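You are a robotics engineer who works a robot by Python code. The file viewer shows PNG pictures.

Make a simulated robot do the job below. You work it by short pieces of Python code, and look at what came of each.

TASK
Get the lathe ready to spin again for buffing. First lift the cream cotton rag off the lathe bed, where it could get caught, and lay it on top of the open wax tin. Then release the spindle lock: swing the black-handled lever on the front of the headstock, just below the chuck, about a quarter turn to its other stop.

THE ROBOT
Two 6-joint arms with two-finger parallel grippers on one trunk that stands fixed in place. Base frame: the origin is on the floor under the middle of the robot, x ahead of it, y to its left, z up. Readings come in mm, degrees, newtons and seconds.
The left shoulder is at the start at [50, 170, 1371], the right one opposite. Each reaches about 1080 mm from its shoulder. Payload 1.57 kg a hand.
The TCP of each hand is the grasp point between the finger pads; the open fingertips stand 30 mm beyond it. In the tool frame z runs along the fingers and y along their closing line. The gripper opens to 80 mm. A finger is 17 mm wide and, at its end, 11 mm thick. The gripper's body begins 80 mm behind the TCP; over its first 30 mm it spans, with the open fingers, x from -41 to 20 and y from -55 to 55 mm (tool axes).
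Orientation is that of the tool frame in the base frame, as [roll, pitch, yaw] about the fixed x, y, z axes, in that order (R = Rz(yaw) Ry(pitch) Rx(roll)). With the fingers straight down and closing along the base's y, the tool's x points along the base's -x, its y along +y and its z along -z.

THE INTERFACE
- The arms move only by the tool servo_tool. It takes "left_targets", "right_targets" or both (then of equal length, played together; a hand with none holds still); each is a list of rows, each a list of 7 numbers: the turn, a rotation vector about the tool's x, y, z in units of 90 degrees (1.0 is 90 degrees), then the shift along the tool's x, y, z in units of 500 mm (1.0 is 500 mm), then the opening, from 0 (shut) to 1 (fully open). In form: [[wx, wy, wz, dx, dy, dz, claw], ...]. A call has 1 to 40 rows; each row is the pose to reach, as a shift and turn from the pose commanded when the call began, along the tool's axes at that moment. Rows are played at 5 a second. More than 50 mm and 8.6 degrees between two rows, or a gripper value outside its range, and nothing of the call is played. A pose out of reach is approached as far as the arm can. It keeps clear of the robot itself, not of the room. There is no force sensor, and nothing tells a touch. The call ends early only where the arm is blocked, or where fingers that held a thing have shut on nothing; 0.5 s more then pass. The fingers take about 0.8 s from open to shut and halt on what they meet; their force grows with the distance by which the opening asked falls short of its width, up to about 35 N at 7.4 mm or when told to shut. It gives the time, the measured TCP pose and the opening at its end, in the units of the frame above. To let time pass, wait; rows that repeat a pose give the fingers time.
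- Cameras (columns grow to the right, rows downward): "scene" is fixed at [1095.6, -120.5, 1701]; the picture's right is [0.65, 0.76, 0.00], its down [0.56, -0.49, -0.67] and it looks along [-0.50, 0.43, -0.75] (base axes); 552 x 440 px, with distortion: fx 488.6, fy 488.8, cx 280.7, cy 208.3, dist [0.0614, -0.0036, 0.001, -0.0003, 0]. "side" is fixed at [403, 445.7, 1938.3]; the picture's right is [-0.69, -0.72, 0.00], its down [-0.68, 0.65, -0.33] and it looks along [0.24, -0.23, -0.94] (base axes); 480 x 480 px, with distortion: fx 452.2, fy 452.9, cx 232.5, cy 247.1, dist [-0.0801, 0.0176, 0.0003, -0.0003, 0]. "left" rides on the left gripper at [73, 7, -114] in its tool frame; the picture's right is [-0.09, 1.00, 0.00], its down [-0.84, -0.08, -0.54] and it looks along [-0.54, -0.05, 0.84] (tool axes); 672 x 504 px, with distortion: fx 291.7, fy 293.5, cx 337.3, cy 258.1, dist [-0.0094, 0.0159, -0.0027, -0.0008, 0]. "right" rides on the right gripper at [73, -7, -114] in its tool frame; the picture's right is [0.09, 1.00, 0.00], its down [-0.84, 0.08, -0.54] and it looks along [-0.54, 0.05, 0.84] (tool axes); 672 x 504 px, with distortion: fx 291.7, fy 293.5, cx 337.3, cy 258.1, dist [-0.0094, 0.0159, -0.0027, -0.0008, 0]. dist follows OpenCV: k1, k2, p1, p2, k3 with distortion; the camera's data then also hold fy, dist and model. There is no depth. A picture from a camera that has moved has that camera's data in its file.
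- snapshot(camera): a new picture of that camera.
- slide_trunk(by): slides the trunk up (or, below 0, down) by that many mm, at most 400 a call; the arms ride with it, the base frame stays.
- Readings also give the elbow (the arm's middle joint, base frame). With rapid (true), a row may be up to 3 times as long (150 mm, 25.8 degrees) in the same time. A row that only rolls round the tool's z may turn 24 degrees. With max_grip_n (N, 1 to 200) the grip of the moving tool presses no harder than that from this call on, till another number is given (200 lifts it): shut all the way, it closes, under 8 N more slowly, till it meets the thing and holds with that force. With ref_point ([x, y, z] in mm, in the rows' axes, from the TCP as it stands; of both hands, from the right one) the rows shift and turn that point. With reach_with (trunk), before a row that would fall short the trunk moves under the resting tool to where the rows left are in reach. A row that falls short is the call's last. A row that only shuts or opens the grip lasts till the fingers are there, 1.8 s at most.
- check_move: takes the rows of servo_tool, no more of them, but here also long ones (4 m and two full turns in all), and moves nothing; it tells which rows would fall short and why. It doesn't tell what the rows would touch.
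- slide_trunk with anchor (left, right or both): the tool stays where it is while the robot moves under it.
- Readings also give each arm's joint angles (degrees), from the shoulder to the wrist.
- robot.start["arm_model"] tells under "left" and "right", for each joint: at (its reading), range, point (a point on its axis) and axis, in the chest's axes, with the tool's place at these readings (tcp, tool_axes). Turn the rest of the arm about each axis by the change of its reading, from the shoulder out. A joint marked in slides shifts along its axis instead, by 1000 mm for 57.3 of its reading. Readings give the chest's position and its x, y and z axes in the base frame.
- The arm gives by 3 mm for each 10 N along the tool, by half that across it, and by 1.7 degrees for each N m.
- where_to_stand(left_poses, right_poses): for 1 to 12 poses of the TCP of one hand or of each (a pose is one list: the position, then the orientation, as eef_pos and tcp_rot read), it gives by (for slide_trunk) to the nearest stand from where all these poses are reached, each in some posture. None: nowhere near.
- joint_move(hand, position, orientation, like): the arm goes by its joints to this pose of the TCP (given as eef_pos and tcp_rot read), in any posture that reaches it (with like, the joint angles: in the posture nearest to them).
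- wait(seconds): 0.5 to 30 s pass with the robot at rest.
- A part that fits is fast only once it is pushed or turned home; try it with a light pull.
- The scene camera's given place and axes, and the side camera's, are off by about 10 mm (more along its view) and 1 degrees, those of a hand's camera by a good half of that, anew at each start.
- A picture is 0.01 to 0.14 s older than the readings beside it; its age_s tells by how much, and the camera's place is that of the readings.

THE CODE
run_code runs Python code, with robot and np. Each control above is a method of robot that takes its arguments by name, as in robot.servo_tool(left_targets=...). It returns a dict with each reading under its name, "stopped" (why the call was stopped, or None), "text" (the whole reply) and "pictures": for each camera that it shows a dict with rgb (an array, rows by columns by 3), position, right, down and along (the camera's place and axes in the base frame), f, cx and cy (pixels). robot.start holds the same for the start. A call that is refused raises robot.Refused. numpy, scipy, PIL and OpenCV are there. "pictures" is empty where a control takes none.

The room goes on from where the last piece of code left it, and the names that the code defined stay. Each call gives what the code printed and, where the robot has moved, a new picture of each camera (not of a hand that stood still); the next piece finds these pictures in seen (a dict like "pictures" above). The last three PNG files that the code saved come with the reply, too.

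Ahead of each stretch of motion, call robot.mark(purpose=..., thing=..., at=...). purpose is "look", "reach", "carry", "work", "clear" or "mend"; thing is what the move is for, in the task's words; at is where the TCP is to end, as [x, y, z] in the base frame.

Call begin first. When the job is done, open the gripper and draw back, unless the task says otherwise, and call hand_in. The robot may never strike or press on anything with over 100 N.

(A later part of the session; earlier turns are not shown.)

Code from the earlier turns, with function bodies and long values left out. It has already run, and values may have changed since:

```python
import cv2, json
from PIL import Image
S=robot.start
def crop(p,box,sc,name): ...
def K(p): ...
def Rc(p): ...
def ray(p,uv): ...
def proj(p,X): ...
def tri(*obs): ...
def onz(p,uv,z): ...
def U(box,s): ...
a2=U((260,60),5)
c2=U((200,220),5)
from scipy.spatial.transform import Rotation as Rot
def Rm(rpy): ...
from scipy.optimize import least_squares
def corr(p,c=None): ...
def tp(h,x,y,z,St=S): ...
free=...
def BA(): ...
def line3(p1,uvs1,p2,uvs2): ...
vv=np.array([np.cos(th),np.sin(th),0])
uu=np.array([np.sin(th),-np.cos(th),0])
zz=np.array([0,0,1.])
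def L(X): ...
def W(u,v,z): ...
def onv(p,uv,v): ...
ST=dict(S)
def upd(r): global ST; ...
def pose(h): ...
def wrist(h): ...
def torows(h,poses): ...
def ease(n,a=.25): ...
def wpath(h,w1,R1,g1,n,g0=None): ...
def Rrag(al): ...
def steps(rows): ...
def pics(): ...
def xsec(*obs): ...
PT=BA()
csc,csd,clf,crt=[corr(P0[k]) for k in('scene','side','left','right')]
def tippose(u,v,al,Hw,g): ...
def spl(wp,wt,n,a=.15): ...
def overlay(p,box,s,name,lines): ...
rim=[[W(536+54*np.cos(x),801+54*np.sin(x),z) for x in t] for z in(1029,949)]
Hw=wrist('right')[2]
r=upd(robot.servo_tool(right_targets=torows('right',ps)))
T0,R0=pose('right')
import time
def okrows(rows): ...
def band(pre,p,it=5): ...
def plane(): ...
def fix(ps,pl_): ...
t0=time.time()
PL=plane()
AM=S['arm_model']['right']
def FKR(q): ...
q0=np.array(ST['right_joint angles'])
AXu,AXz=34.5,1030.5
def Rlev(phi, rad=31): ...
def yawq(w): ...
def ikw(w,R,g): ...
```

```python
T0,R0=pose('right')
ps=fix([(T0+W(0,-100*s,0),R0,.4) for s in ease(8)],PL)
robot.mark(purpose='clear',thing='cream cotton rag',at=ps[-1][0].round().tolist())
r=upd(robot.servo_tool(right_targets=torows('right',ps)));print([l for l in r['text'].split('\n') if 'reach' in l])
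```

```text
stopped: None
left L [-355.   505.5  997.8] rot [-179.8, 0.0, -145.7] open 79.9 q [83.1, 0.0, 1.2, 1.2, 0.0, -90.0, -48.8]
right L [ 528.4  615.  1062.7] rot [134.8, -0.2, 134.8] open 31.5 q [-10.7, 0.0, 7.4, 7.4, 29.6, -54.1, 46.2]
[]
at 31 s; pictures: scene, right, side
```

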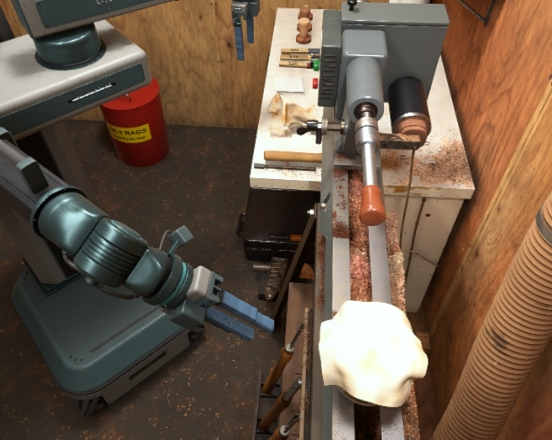

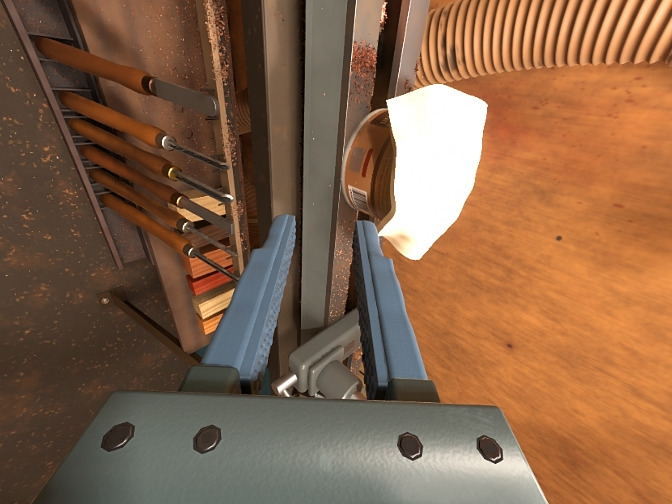

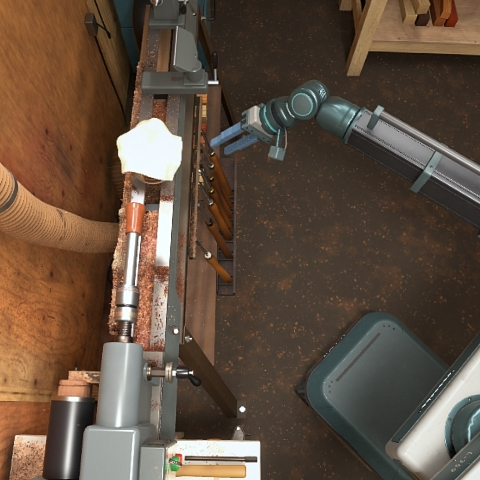

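```python
P6=pics()
PL=plane();print(PL)
q0=np.array(ST['right_joint angles']);w0=wrist('right');w1=W(AXu,378,w0[2]);q1=ikw(w1,Rlev(-27),[118,13,-91])
T0,R0=pose('right');E=Rot.from_matrix(FKR([yawq(w0),0,0,0,*q0[4:]]).T@R0).as_rotvec()
ps=[]
for s in ease(26,.2):
    w=w0+(w1-w0)*s;k5=np.sin(min(1,s/.75)*np.pi/2);q5=q0[4]+(q1[0]-q0[4])*k5
    sm=(q0[4]+q0[6])*(1-s)+(q1[0]+q1[2])*s
    R=FKR([yawq(w),0,0,0,q5,q0[5]+(q1[1]-q0[5])*s,sm-q5])@Rot.from_rotvec(E*(1-s)).as_matrix()
    ps.append((w+220*R[:,2],R,.4))
ps=fix(ps,PL);rr=torows('right',ps);print(steps(rr));print([L(p[0]+30*p[1][:,2]).tolist() for p in ps])
print(robot.check_move(right_targets=rr)['text'])
for sg in(-1,1):
    ex=fix([(w1+220*Rlev(-27+sg*a_)[:,2],Rlev(-27+sg*a_),.4) for a_ in np.arange(8,97,8)],PL)
    print(sg,robot.check_move(right_targets=torows('right',ps+ex))['text'][:400])
```

```text
[-4.21  2.57]
[-3.12  3.23]
[-3.66  2.68]
[-0.8203125  -0.00531952 -0.00324278]
(40.5, 9.2)
[[527.2, 636.9, 1041.5], [519.0, 640.6, 1046.1], [499.9, 648.7, 1057.8], [470.8, 659.6, 1077.6], [437.2, 669.9, 1103.7], [405.6, 676.8, 1131.3], [377.7, 680.3, 1157.7], [353.3, 681.0, 1181.6], [331.6, 679.6, 1202.1], [311.8, 676.8, 1218.7], [293.3, 673.4, 1231.1], [275.1, 669.6, 1239.4], [256.6, 665.8, 1243.8], [237.2, 662.2, 1244.9], [216.8, 658.8, 1243.2], [195.3, 655.4, 1239.3], [172.7, 652.0, 1233.7], [149.3, 648.4, 1227.2], [125.5, 644.7, 1220.4], [101.6, 640.8, 1213.5], [77.6, 636.7, 1206.7], [54.8, 632.6, 1200.2], [36.9, 629.2, 1195.2], [25.7, 627.1, 1192.0], [21.1, 626.2, 1190.7], [20.5, 626.1, 1190.5]]
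every row is in reach
-1 every row is in reach
1 every row is in reach
at 31 s; pictures: scene, side
```

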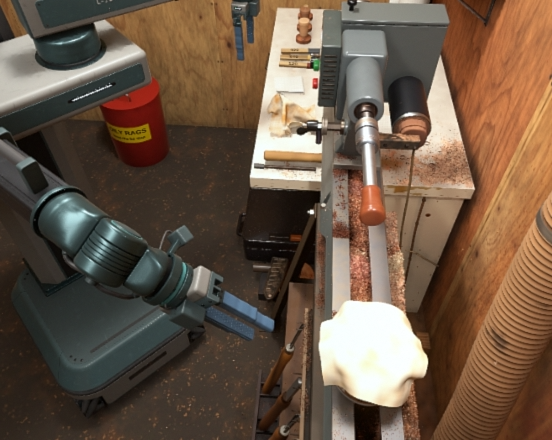

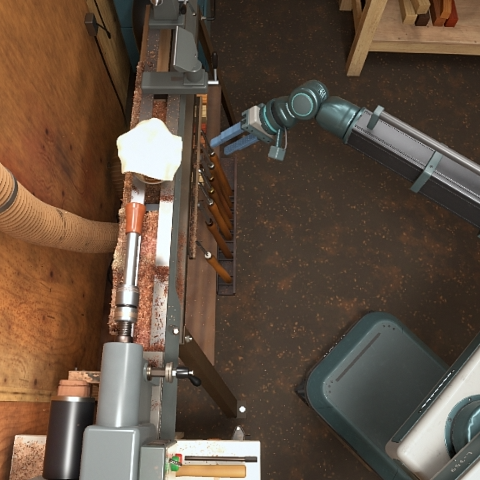

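```python
ps=[]
for s in ease(28,.2):
    w=w0+(w1-w0)*s;k5=np.sin(min(1,s/.95)*np.pi/2)**1.4;q5=q0[4]+(q1[0]-q0[4])*k5
    sm=(q0[4]+q0[6])*(1-s)+(q1[0]+q1[2])*s
    R=FKR([yawq(w),0,0,0,q5,q0[5]+(q1[1]-q0[5])*s,sm-q5])@Rot.from_rotvec(E*(1-s)).as_matrix()
    ps.append((w+220*R[:,2],R,.4))
ps=fix(ps,PL)
idx=[8,16,27];cs=[np.mean(band(ps[:i],ps[i])) for i in idx];print(cs)
ps=[(T+[0,0,np.interp(i,[0]+idx,[0]+cs)],R,g) for i,(T,R,g) in enumerate(ps)]
rr=torows('right',ps);print(steps(rr),max(L(p[0]+30*p[1][:,2])[1] for p in ps))
good=True
for sg in(-1,1):
    we=ps[-1][0]-220*ps[-1][1][:,2]
    ex=[(we+220*Rlev(-27+sg*a_)[:,2],Rlev(-27+sg*a_),.4) for a_ in np.arange(8,97,8)]
    good&=okrows(torows('right',ps+ex))
print(good)
if good:
    robot.mark(purpose='reach',thing='spindle lock lever',at=W(22,655,1006).round().tolist())
    r=upd(robot.servo_tool(right_targets=rr));print([l for l in r['text'].split('\n') if 'reach' in l]);print(L(wrist('right')))
    if abs(L(wrist('right'))[0]-AXu)<8 and L(wrist('right'))[1]<388:
        P7={k:dict(robot.snapshot(camera=k)['pictures'][k],name=k) for k in('right',)};S7=dict(ST)
        r=upd(robot.slide_trunk(by=round(AXz-wrist('right')[2],1)));print(L(wrist('right')))
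```

```text
[np.float64(1.53125), np.float64(-1.53125), np.float64(0.0)]
(32.1, 6.5) 674.0
True
stopped: None
left L [-355.5  505.3  997.5] rot [-179.8, 0.0, -145.7] open 79.9 q [83.1, 0.0, 1.2, 1.2, 0.0, -90.0, -48.8]
right L [  20.3  594.3 1193.6] rot [104.1, 62.3, 151.1] open 31.5 q [-59.9, 0.0, 2.1, 2.1, 119.9, 13.0, -92.2]
[]
[  33.1  376.1 1218.5]
stopped: None
left L [-355.7  503.5  809.8] rot [-179.8, 0.0, -145.7] open 79.9 q [83.1, 0.0, 1.2, 1.2, 0.1, -90.0, -48.8]
right L [  20.2  593.6 1007. ] rot [103.9, 62.3, 151.0] open 31.5 q [-59.9, 0.0, 2.1, 2.1, 119.7, 12.9, -92.1]
[  33.3  375.4 1031.6]
at 40 s; pictures: scene, right, left, side
```

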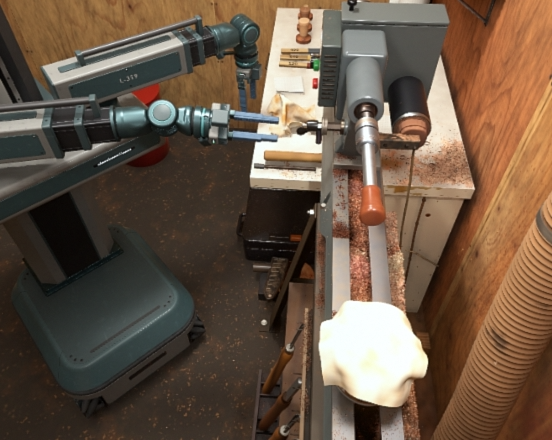

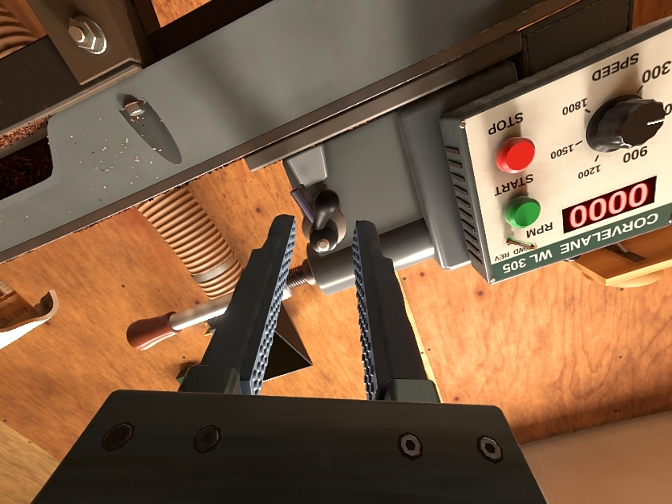

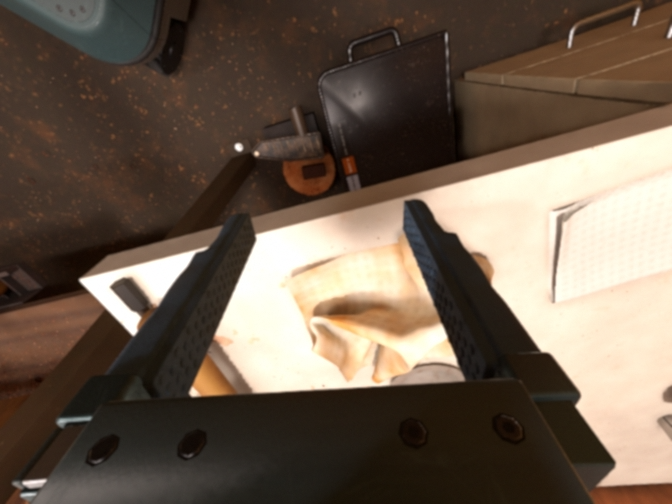

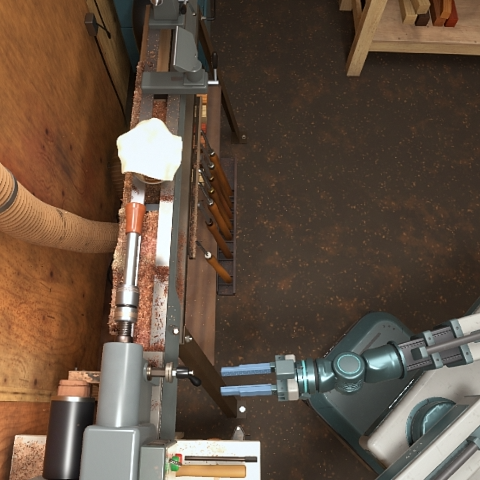

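```python
P8=pics();S8=dict(ST)
crop(P8['right'],(265,135,385,275),8,'a.png')
q=proj(corr(P7['right']),PT['hub'])[0];print(q)
crop(P7['right'],(0,0,672,504),2,'b.png')
crop(P8['scene'],(225,95,365,165),8,'c.png')
print(proj(corr(P8['right']),[PT['ball'],PT['screw'],PT['disc'],PT['red'],PT['green'],PT['bolt'],PT['bolt2']]))
```

```text
[189.2694486  -58.60660436]
[[324.13004871 198.24646161]
 [321.43538322 243.7497107 ]
 [322.29557881 221.43038886]
 [513.98398906 152.69891263]
 [522.63836308 209.40017999]
 [134.03956749 105.94752765]
 [ 80.72722941  30.21173267]]
at 40 s; pictures: a.png, b.png, c.png
```

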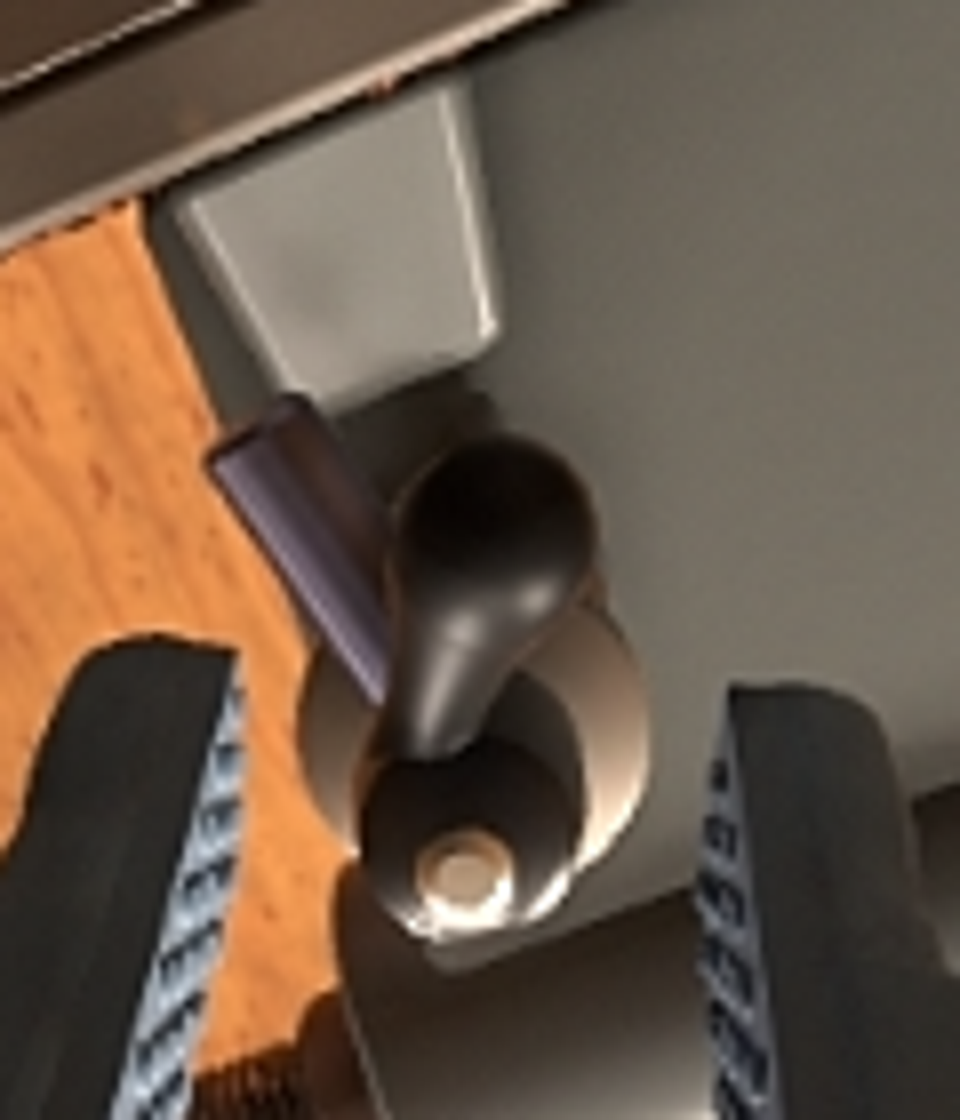

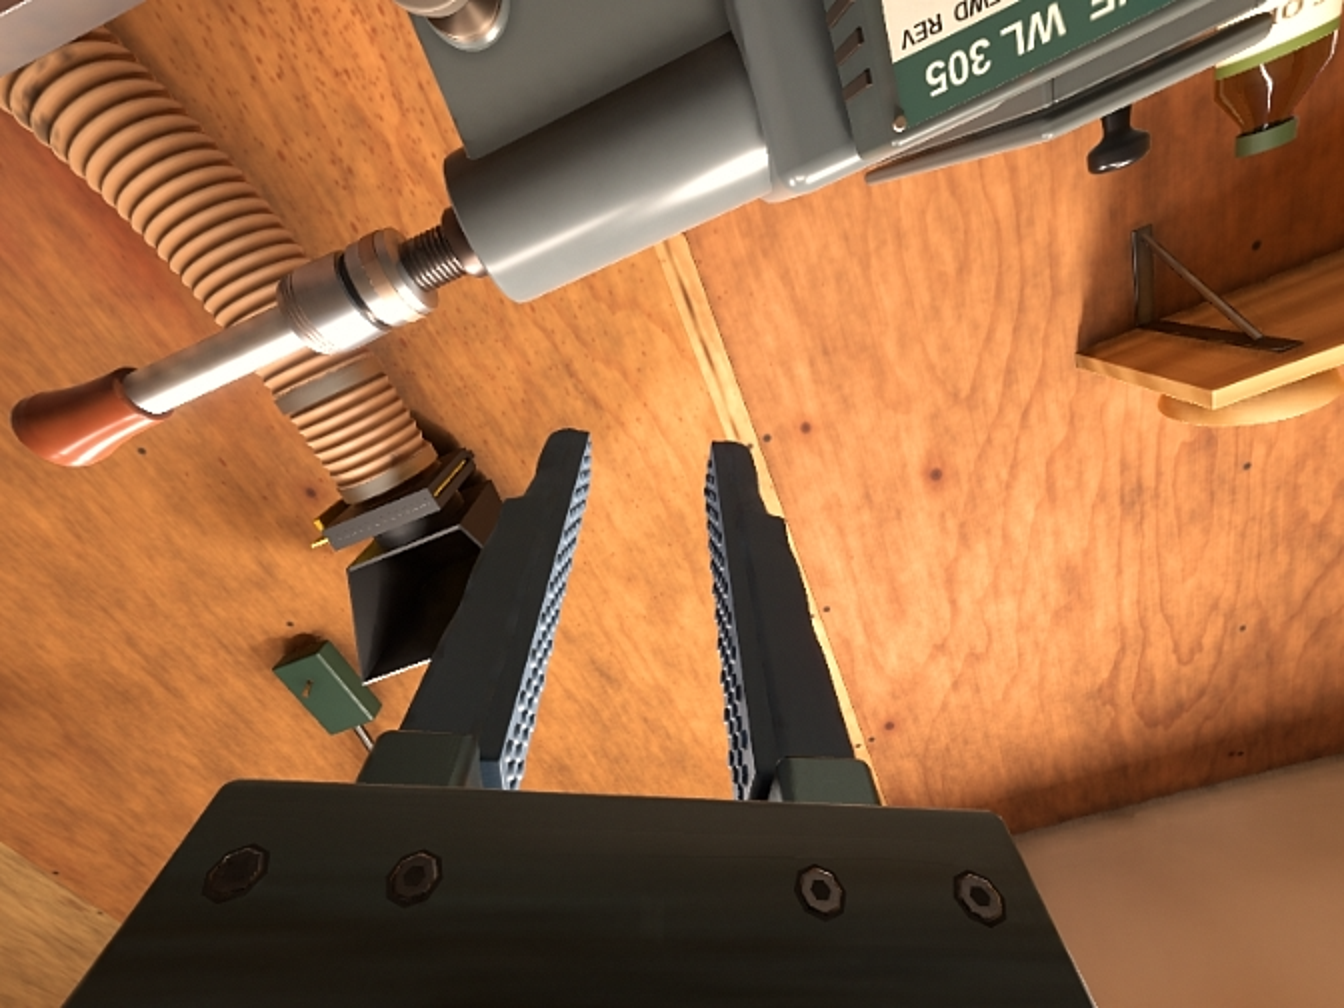

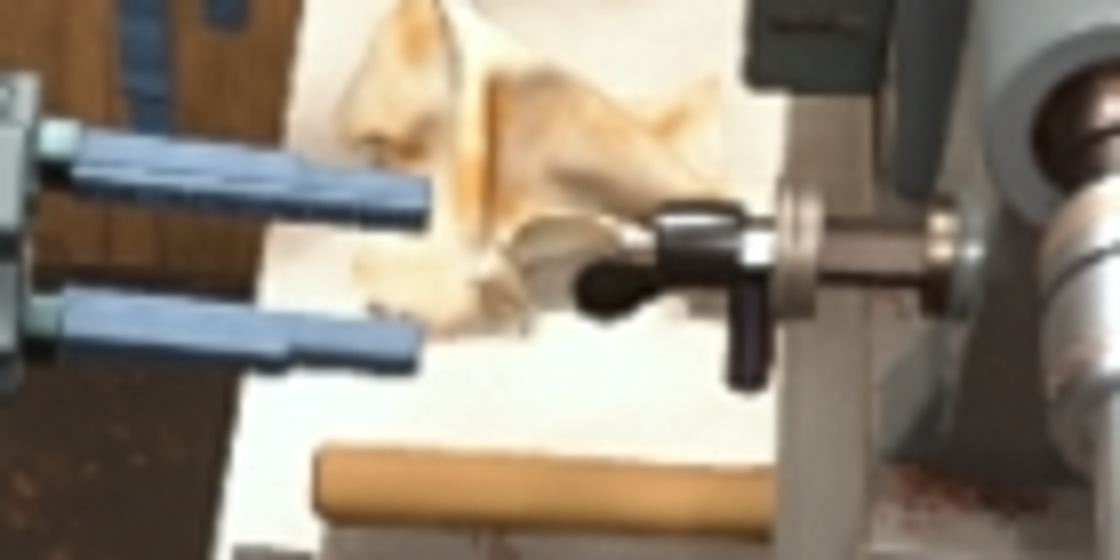

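```python
ua=U((265,135),8);R8=P8['right'];r8=corr(R8)
for nm,q in(('ball',(497,535)),('screw',(460,878)),('disc',(474,738))):
    X,e=tri(*[(corr(p),uv) for p,uv in free[nm]],(r8,ua(*q)),(r8,ua(*q)),(r8,ua(*q)));print(nm,L(X),e,onv(r8,ua(*q),L(X)[1]))
X,e=tri((r8,ua(258,432)),(csc,a2(292,412)),(clf,c2(410,380)));print('pin',L(X),e)
uc=U((225,95),8)
for y in(-16,16): print((proj(csc,[tp('right',-8.5,y,30,S8),tp('right',8.5,y,30,S8)])+.5-(225,95))*8,(proj(r8,[tp('right',8.5,y,30,S8)])+.5-(265,135))*8)
PL=plane();print(PL)
```

```text
ball [ 17.7 672.  999.8] [1.8, 0.6, 0.9, 0.7, 0.7, 0.7] [  17.4  672.  1000.4]
screw [  34.8  679.8 1031.9] [1.0, 0.8, 0.3, 0.2, 0.2, 0.2] [  34.8  679.8 1032.1]
disc [  34.6  723.4 1032.1] [2.4, 0.6, 2.9, 1.3, 1.3, 1.3] [  34.9  723.4 1033.4]
pin [ 40.6 712.4 989.2] [1.6, 1.3, 1.3]
[[427.29738257 308.78170167]
 [421.80529686 332.73907624]] [[264.60370717 635.78818206]]
[[434.67218539 200.89025548]
 [429.10708843 226.32299963]] [[733.65935683 673.31178201]]
[-4.1   3.55]
[-3.88  3.77]
Traceback (most recent call last):
  File "code30", line 8, in <module>
    PL=plane();print(PL)
  File "code25", line 21, in plane
    e=band([],(T0+d,R0,.4),6);A.append([1,d[0],d[1]]);B.append(np.mean(e));print(np.round(e,2))
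                                                               ~~~~~~~^^^
TypeError: unsupported operand type(s) for /: 'NoneType' and 'int'
at 40 s; pictures: scene, side
```

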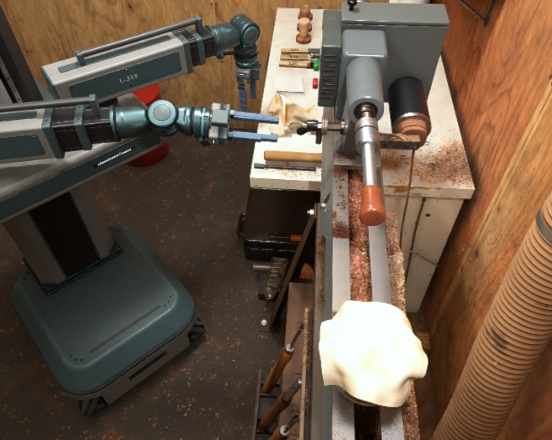

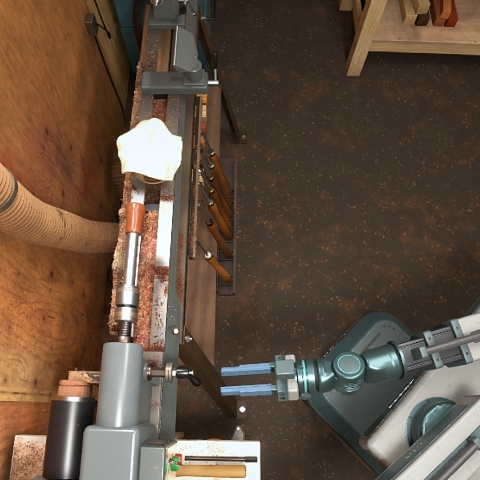

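```python
AXu,AXz=34.8,1032
ps=wpath('right',W(AXu,441,0),Rlev(-21.5,37),.46,8,g0=.46)
ps=[(T+[0,0,-.2],R,g) for T,R,g in ps]
print(band(ps[:-1],ps[-1]))
ps.append((ps[-1][0],ps[-1][1],0))
rr=torows('right',ps);print(steps(rr))
robot.mark(purpose='reach',thing='spindle lock lever',at=ps[-1][0].round().tolist())
r=upd(robot.servo_tool(right_targets=rr,max_grip_n=12));print([l for l in r['text'].split('\n') if 'reach' in l]);print(L(wrist('right')),L(ps[-1][0]))
```

```text
[-3.390625, 4.265625]
(10.9, 0.9)
stopped: None
left L [-355.4  504.4  809.4] rot [-179.8, 0.0, -145.7] open 79.9 q [83.1, 0.0, 1.2, 1.2, 0.0, -90.0, -48.8]
right L [ 20.2 658.3 998.6] rot [110.5, 66.9, 157.4] open 17.0 q [-58.2, 0.0, 4.0, 4.0, 128.8, 12.6, -106.1]
[]
[  32.4  440.8 1028.8] [  22.9  658.6 1001.1]
at 44 s; pictures: scene, right, side
```

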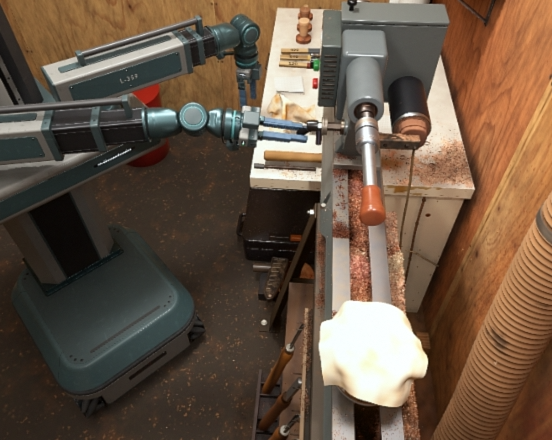

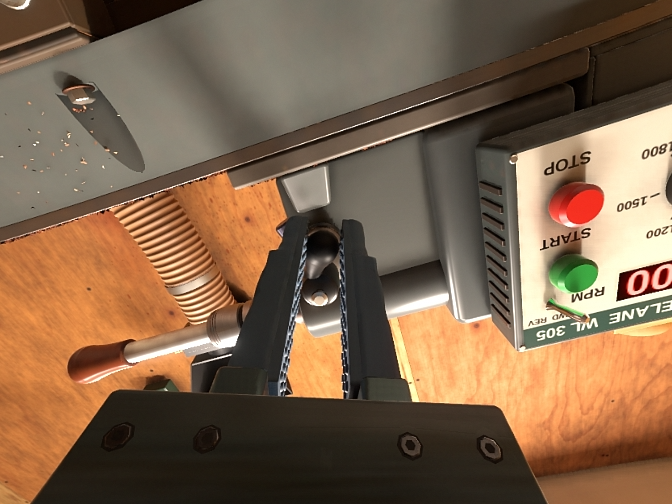

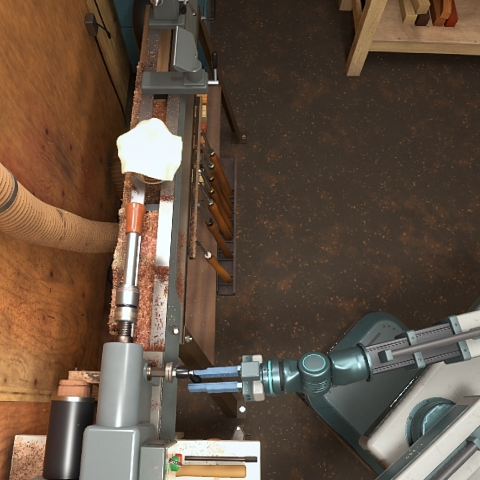

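```python
P9=pics();S9=dict(ST);r9=corr(P9['right'])
def lev(phi,rad,v): return W(AXu+rad*np.sin(np.radians(phi)),v,AXz-rad*np.cos(np.radians(phi)))
def circ(c,rad,p): 
    return [c+rad*(np.cos(x)*np.array(p['right'])+np.sin(x)*np.array(p['down'])) for x in np.linspace(0,2*np.pi,40)]
overlay(P9['right'],(265,190,385,320),8,'a.png',[circ(lev(-28.4,36.4,672),8,r9),circ(lev(0,0,679.8),3.5,r9),[lev(0,0,712.4),lev(7.7,43.2,712.4)]])
A=np.hstack([cv2.resize(P['scene']['rgb'][110:155,290:350],None,fx=10,fy=10,interpolation=cv2.INTER_CUBIC) for P in(P8,P9)]);Image.fromarray(A).save('b.png')
```

```text
at 44 s; pictures: a.png, b.png
```

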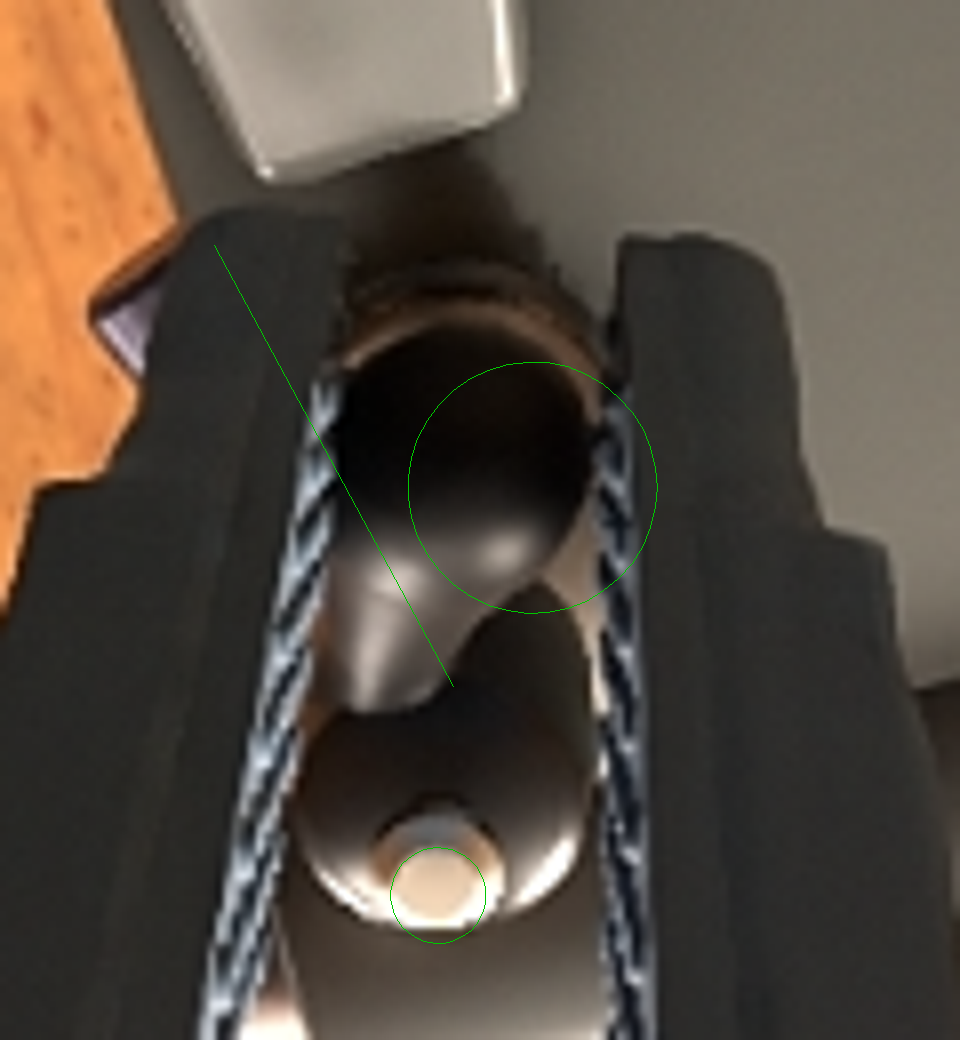

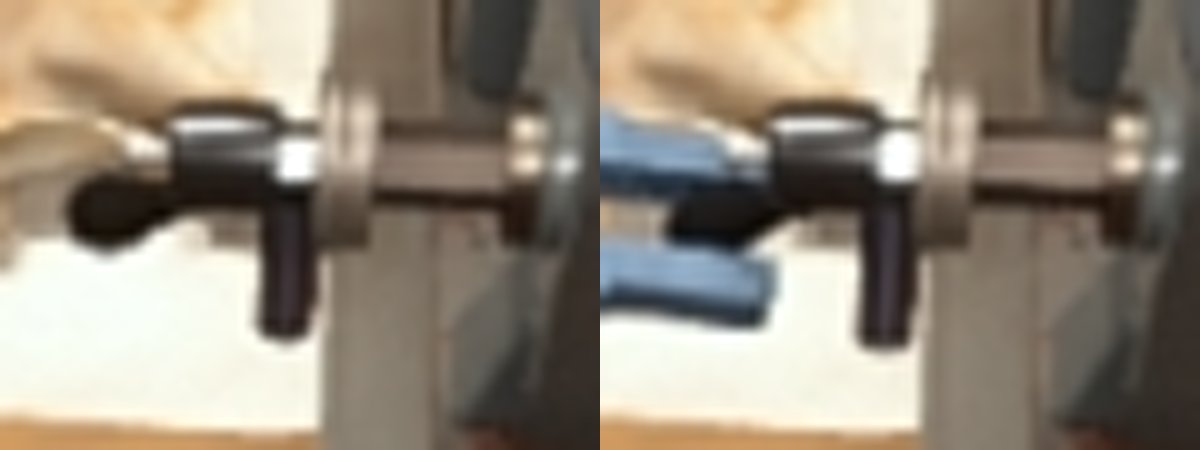

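```python
def turn_rows(R0,angs,g=0):
    ax=R0.T@(-vv);rows=[]
    for a_ in angs:
        Q=Rot.from_rotvec(ax*np.radians(a_));w=np.array([0,0,-220.]);d=w-Q.apply(w)
        rows.append(list(ax*a_/90)+list(d/500)+[g])
    return rows
Rcmd=ps[-1][1]
rr=turn_rows(Rcmd,[3,8,13]);print(okrows(rr),okrows(turn_rows(Rcmd,np.arange(6,91,6))))
robot.mark(purpose='work',thing='spindle lock lever',at=lev(62,32.5,658.5).round().tolist())
r=upd(robot.servo_tool(right_targets=rr));print([l for l in r['text'].split('\n') if 'reach' in l]);print(L(wrist('right')),L(lev(-8.5,32.5,658.5)))
```

```text
True True
stopped: None
left L [-355.3  504.5  809.3] rot [-179.8, 0.0, -145.7] open 79.9 q [83.1, 0.0, 1.2, 1.2, 0.0, -90.0, -48.8]
right L [ 27.9 659.6 998.3] rot [134.0, 77.8, 179.8] open 16.5 q [-58.2, 0.0, 4.0, 4.0, 125.9, 14.3, -116.1]
[]
[  32.7  442.1 1030.6] [ 30.  658.5 999.9]
at 45 s; pictures: scene, right, side
```

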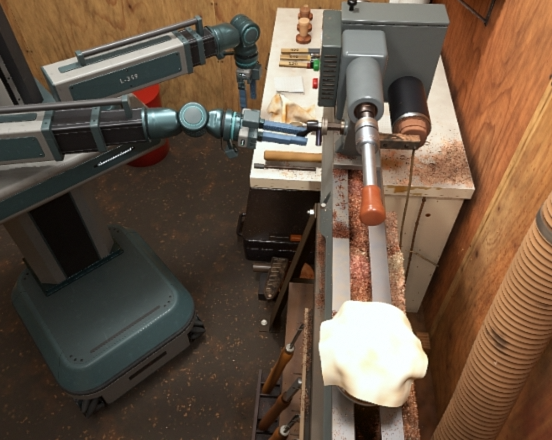

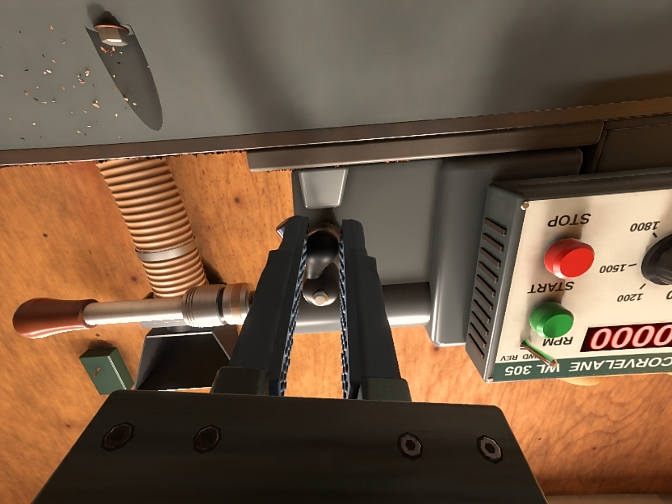

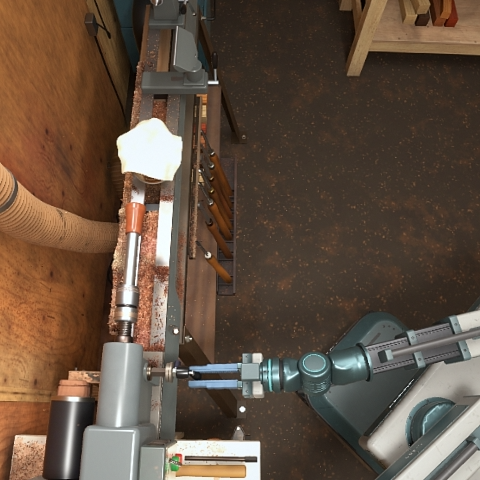

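```python
P10=pics()
Rcmd=Rot.from_rotvec(-vv*np.radians(13)).as_matrix()@Rcmd
ss=ease(15,.2);rr=np.array(turn_rows(Rcmd,65*ss));rr[:,3:6]+=np.outer(ss,Rcmd.T@W(2.5,0,0))/500;rr=rr.tolist();print(steps(rr),okrows(rr))
robot.mark(purpose='work',thing='spindle lock lever',at=lev(62,32.5,658.5).round().tolist())
r=upd(robot.servo_tool(right_targets=rr));print([l for l in r['text'].split('\n') if 'reach' in l]);print(L(wrist('right')),L(lev(56.5,32.5,658.5)))
```

```text
(3.3, 5.4) True
stopped: None
left L [-356.5  504.1  808.3] rot [-179.8, 0.0, -145.7] open 79.9 q [83.1, 0.0, 1.1, 1.1, 0.0, -89.9, -48.8]
right L [  60.1  657.9 1008.7] rot [-96.1, 33.6, -54.8] open 18.3 q [-58.0, 0.0, 3.9, 3.9, 104.6, 20.0, -159.9]
[]
[  34.8  440.2 1028.2] [  61.9  658.5 1014.1]
at 49 s; pictures: scene, right, side
```

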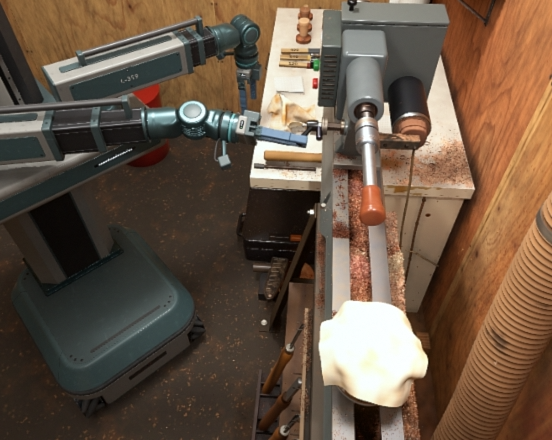

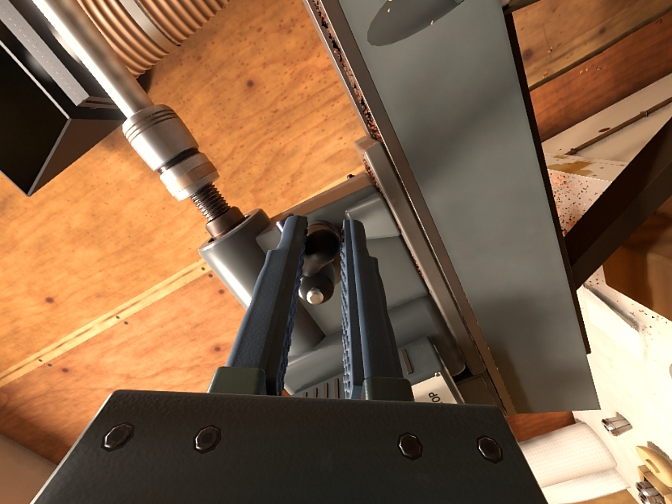

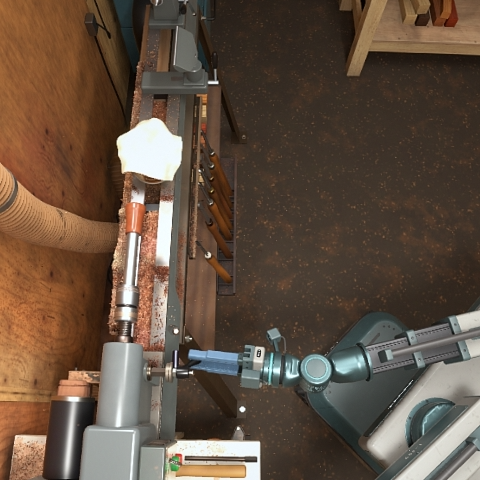

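```python
P11=pics();S11=dict(ST);r11=corr(P11['right'])
overlay(P11['right'],(265,190,385,320),8,'a.png',[circ(lev(45,37,672),8.3,r11),circ(lev(0,0,679.8),3.5,r11),[lev(0,0,712.4),lev(45+36.1,43.2,712.4)]])
overlay(P11['side'],(140,345,215,400),14,'b.png',[[lev(0,0,712.4),lev(a_,43.2,712.4),lev(a_,43.2,720)] for a_ in(60,80,100)])
overlay(P11['scene'],(285,110,355,165),14,'c.png',[[lev(0,0,712.4),lev(a_,43.2,712.4),lev(a_,43.2,720)] for a_ in(60,80,100)])
```

```text
at 49 s; pictures: a.png, b.png, c.png
```

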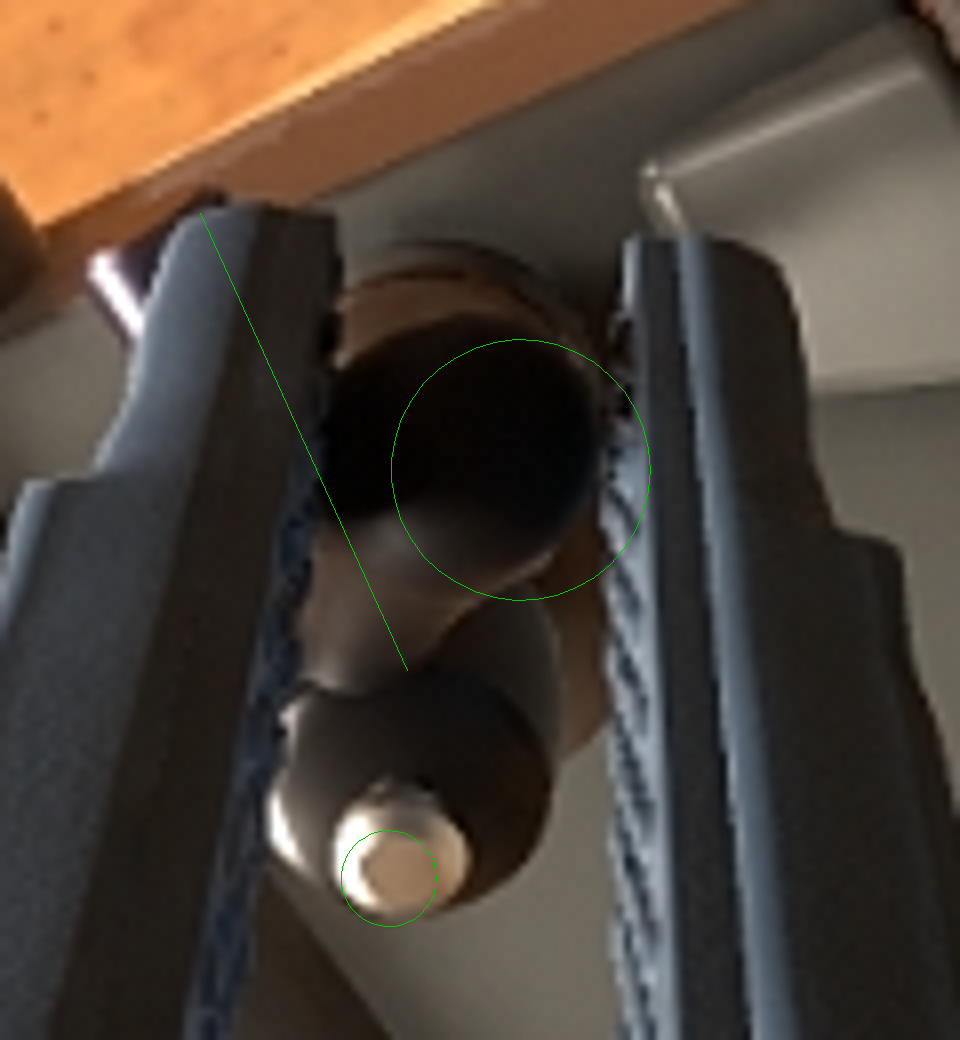

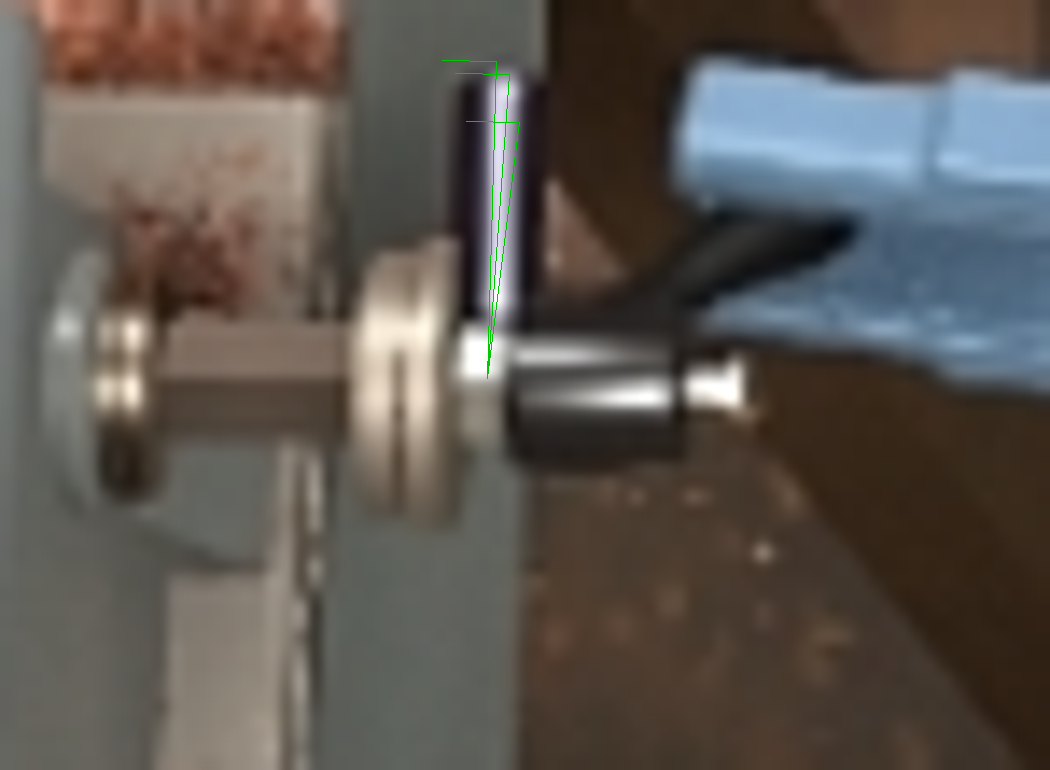

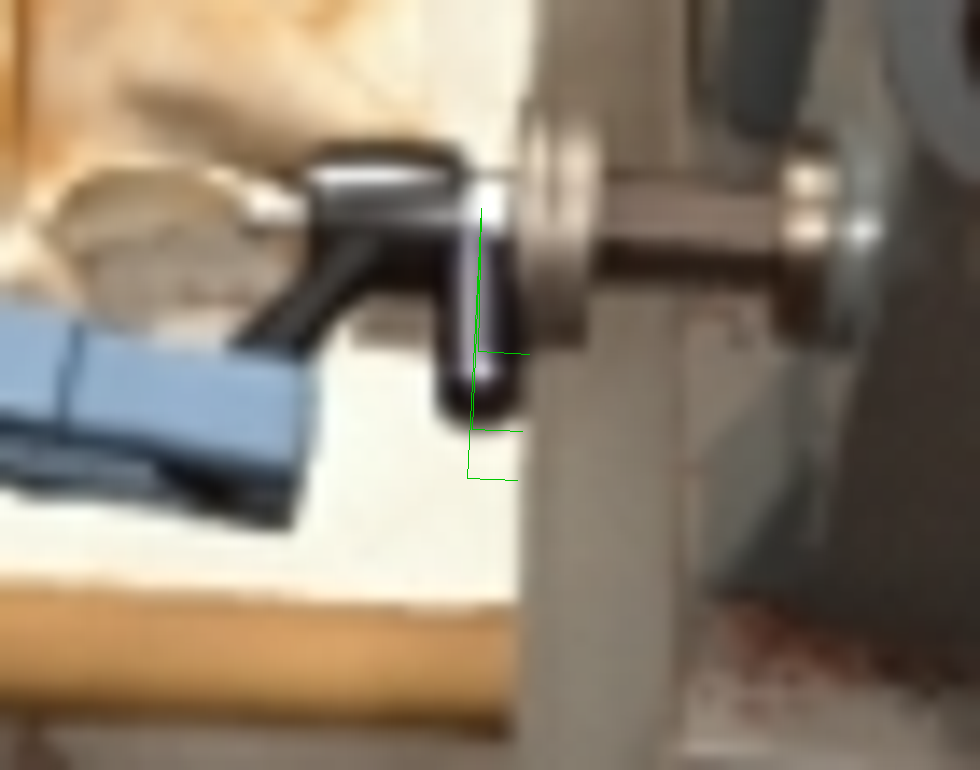

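```python
Rcmd=Rot.from_rotvec(-vv*np.radians(65)).as_matrix()@Rcmd
rr=turn_rows(Rcmd,[1.5,3.5,5]);print(okrows(rr))
robot.mark(purpose='work',thing='spindle lock lever',at=lev(61.5,32.5,658.5).round().tolist())
r=upd(robot.servo_tool(right_targets=rr));print([l for l in r['text'].split('\n') if 'reach' in l]);print(L(wrist('right')),L(lev(61.5,32.5,658.5)))
p=dict(robot.snapshot(camera='right')['pictures']['right'],name='right');r12=corr(p)
overlay(p,(265,190,385,320),8,'a.png',[circ(lev(51,37,672),8.3,r12),circ(lev(0,0,679.8),3.5,r12),[lev(0,0,712.4),lev(51+36.1,43.2,712.4)]])
p=dict(robot.snapshot(camera='scene')['pictures']['scene'],name='scene')
overlay(p,(285,110,355,165),14,'c.png',[[lev(0,0,712.4),lev(a_,43.2,712.4),lev(a_,43.2,720)] for a_ in(60,80,100)])
```

```text
True
stopped: None
left L [-356.5  504.1  808.4] rot [-179.8, 0.0, -145.7] open 79.9 q [83.1, 0.0, 1.1, 1.1, 0.0, -89.9, -48.8]
right L [  60.   658.7 1012.1] rot [-95.0, 28.9, -53.8] open 24.9 q [-58.0, 0.0, 3.9, 3.9, 102.7, 19.8, -163.0]
[]
[  34.9  440.8 1028.9] [  63.4  658.5 1016.5]
at 52 s; pictures: scene, right, side, a.png, c.png
```

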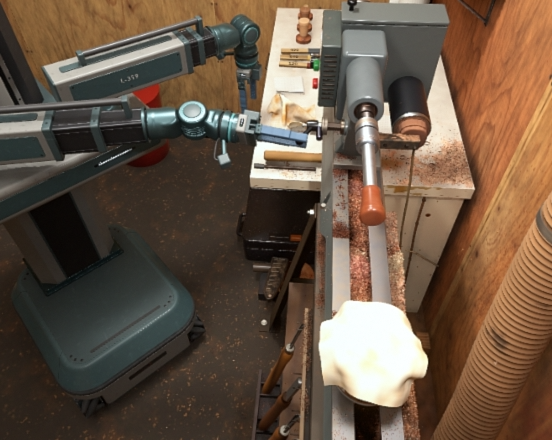

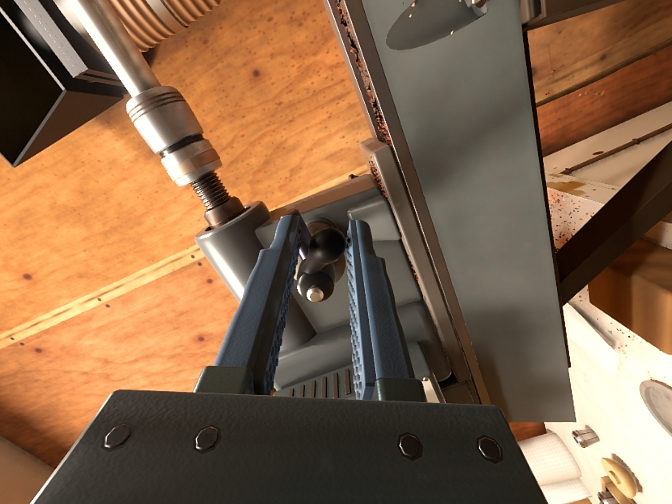

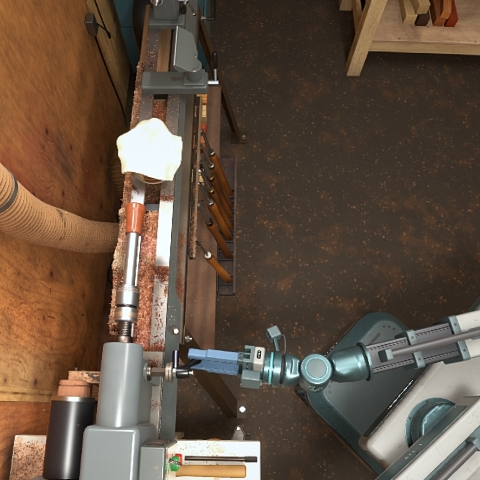

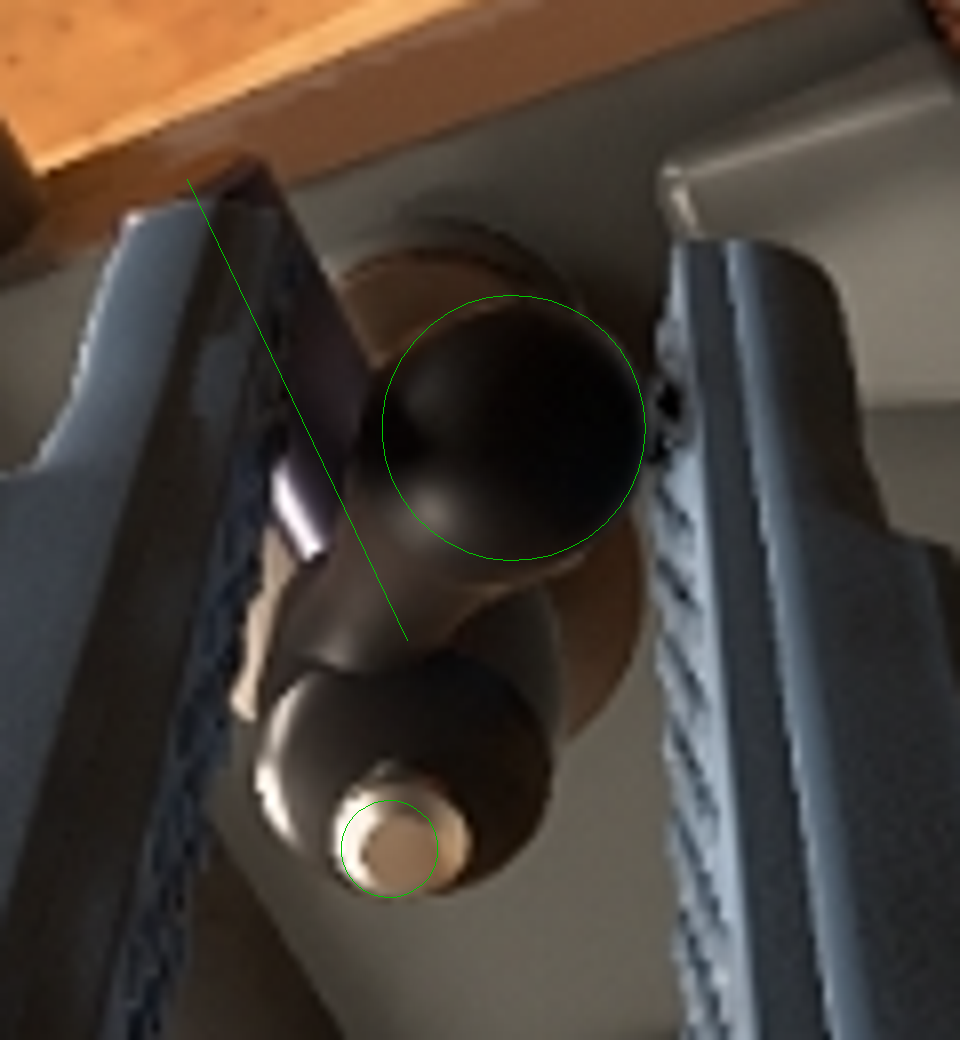

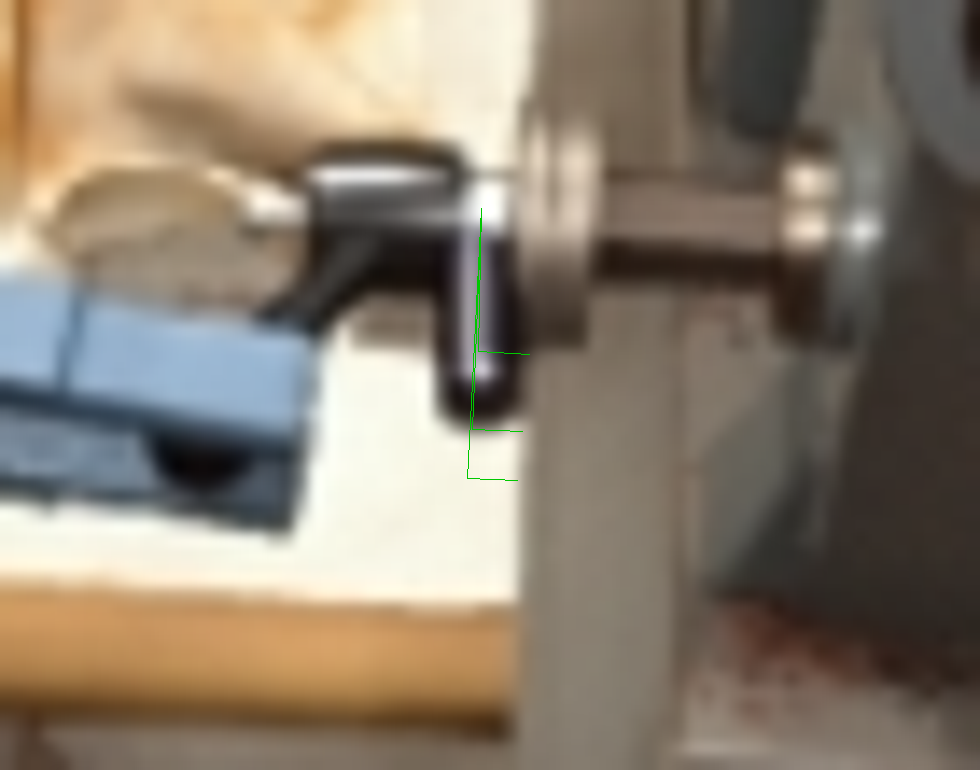

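```python
T0,R0=pose('right')
ps=[(T0,R0,.65)]+[(T0+W(0,-118*s,0),R0,1) for s in ease(9)]
c0=np.mean(band([],ps[0]));c1=np.mean(band(ps[:-1],ps[-1]));print(c0,c1)
ps=[(T+[0,0,c0+(c1-c0)*s],R,g) for (T,R,g),s in zip(ps,np.r_[0,ease(9)])]
robot.mark(purpose='clear',thing='spindle lock lever',at=ps[-1][0].round().tolist())
r=upd(robot.servo_tool(right_targets=torows('right',ps)));print([l for l in r['text'].split('\n') if 'reach' in l])
p=dict(robot.snapshot(camera='right')['pictures']['right'],name='right');r13=corr(p)
q=proj(r13,lev(0,0,680))[0].round().astype(int)
overlay(p,(int(q[0])-50,int(q[1])-70,int(q[0])+50,int(q[1])+30),9,'a.png',[circ(lev(51,37,672),8.3,r13),circ(lev(-28.4,37,672),8.3,r13),circ(lev(0,0,679.8),3.5,r13)])
p=dict(robot.snapshot(camera='scene')['pictures']['scene'],name='scene')
overlay(p,(270,90,460,430),3.5,'c.png',rim)
```

```text
-0.109375 1.3125
stopped: None
left L [-355.6  504.3  810.4] rot [-179.8, 0.0, -145.7] open 79.9 q [83.1, 0.0, 1.2, 1.2, 0.1, -90.0, -48.8]
right L [  65.4  538.5 1014.6] rot [-94.7, 28.3, -54.6] open 80.0 q [-61.3, 0.0, 0.7, 0.7, 100.1, 24.1, -160.8]
[]
at 64 s; pictures: scene, right, side, a.png, c.png
```

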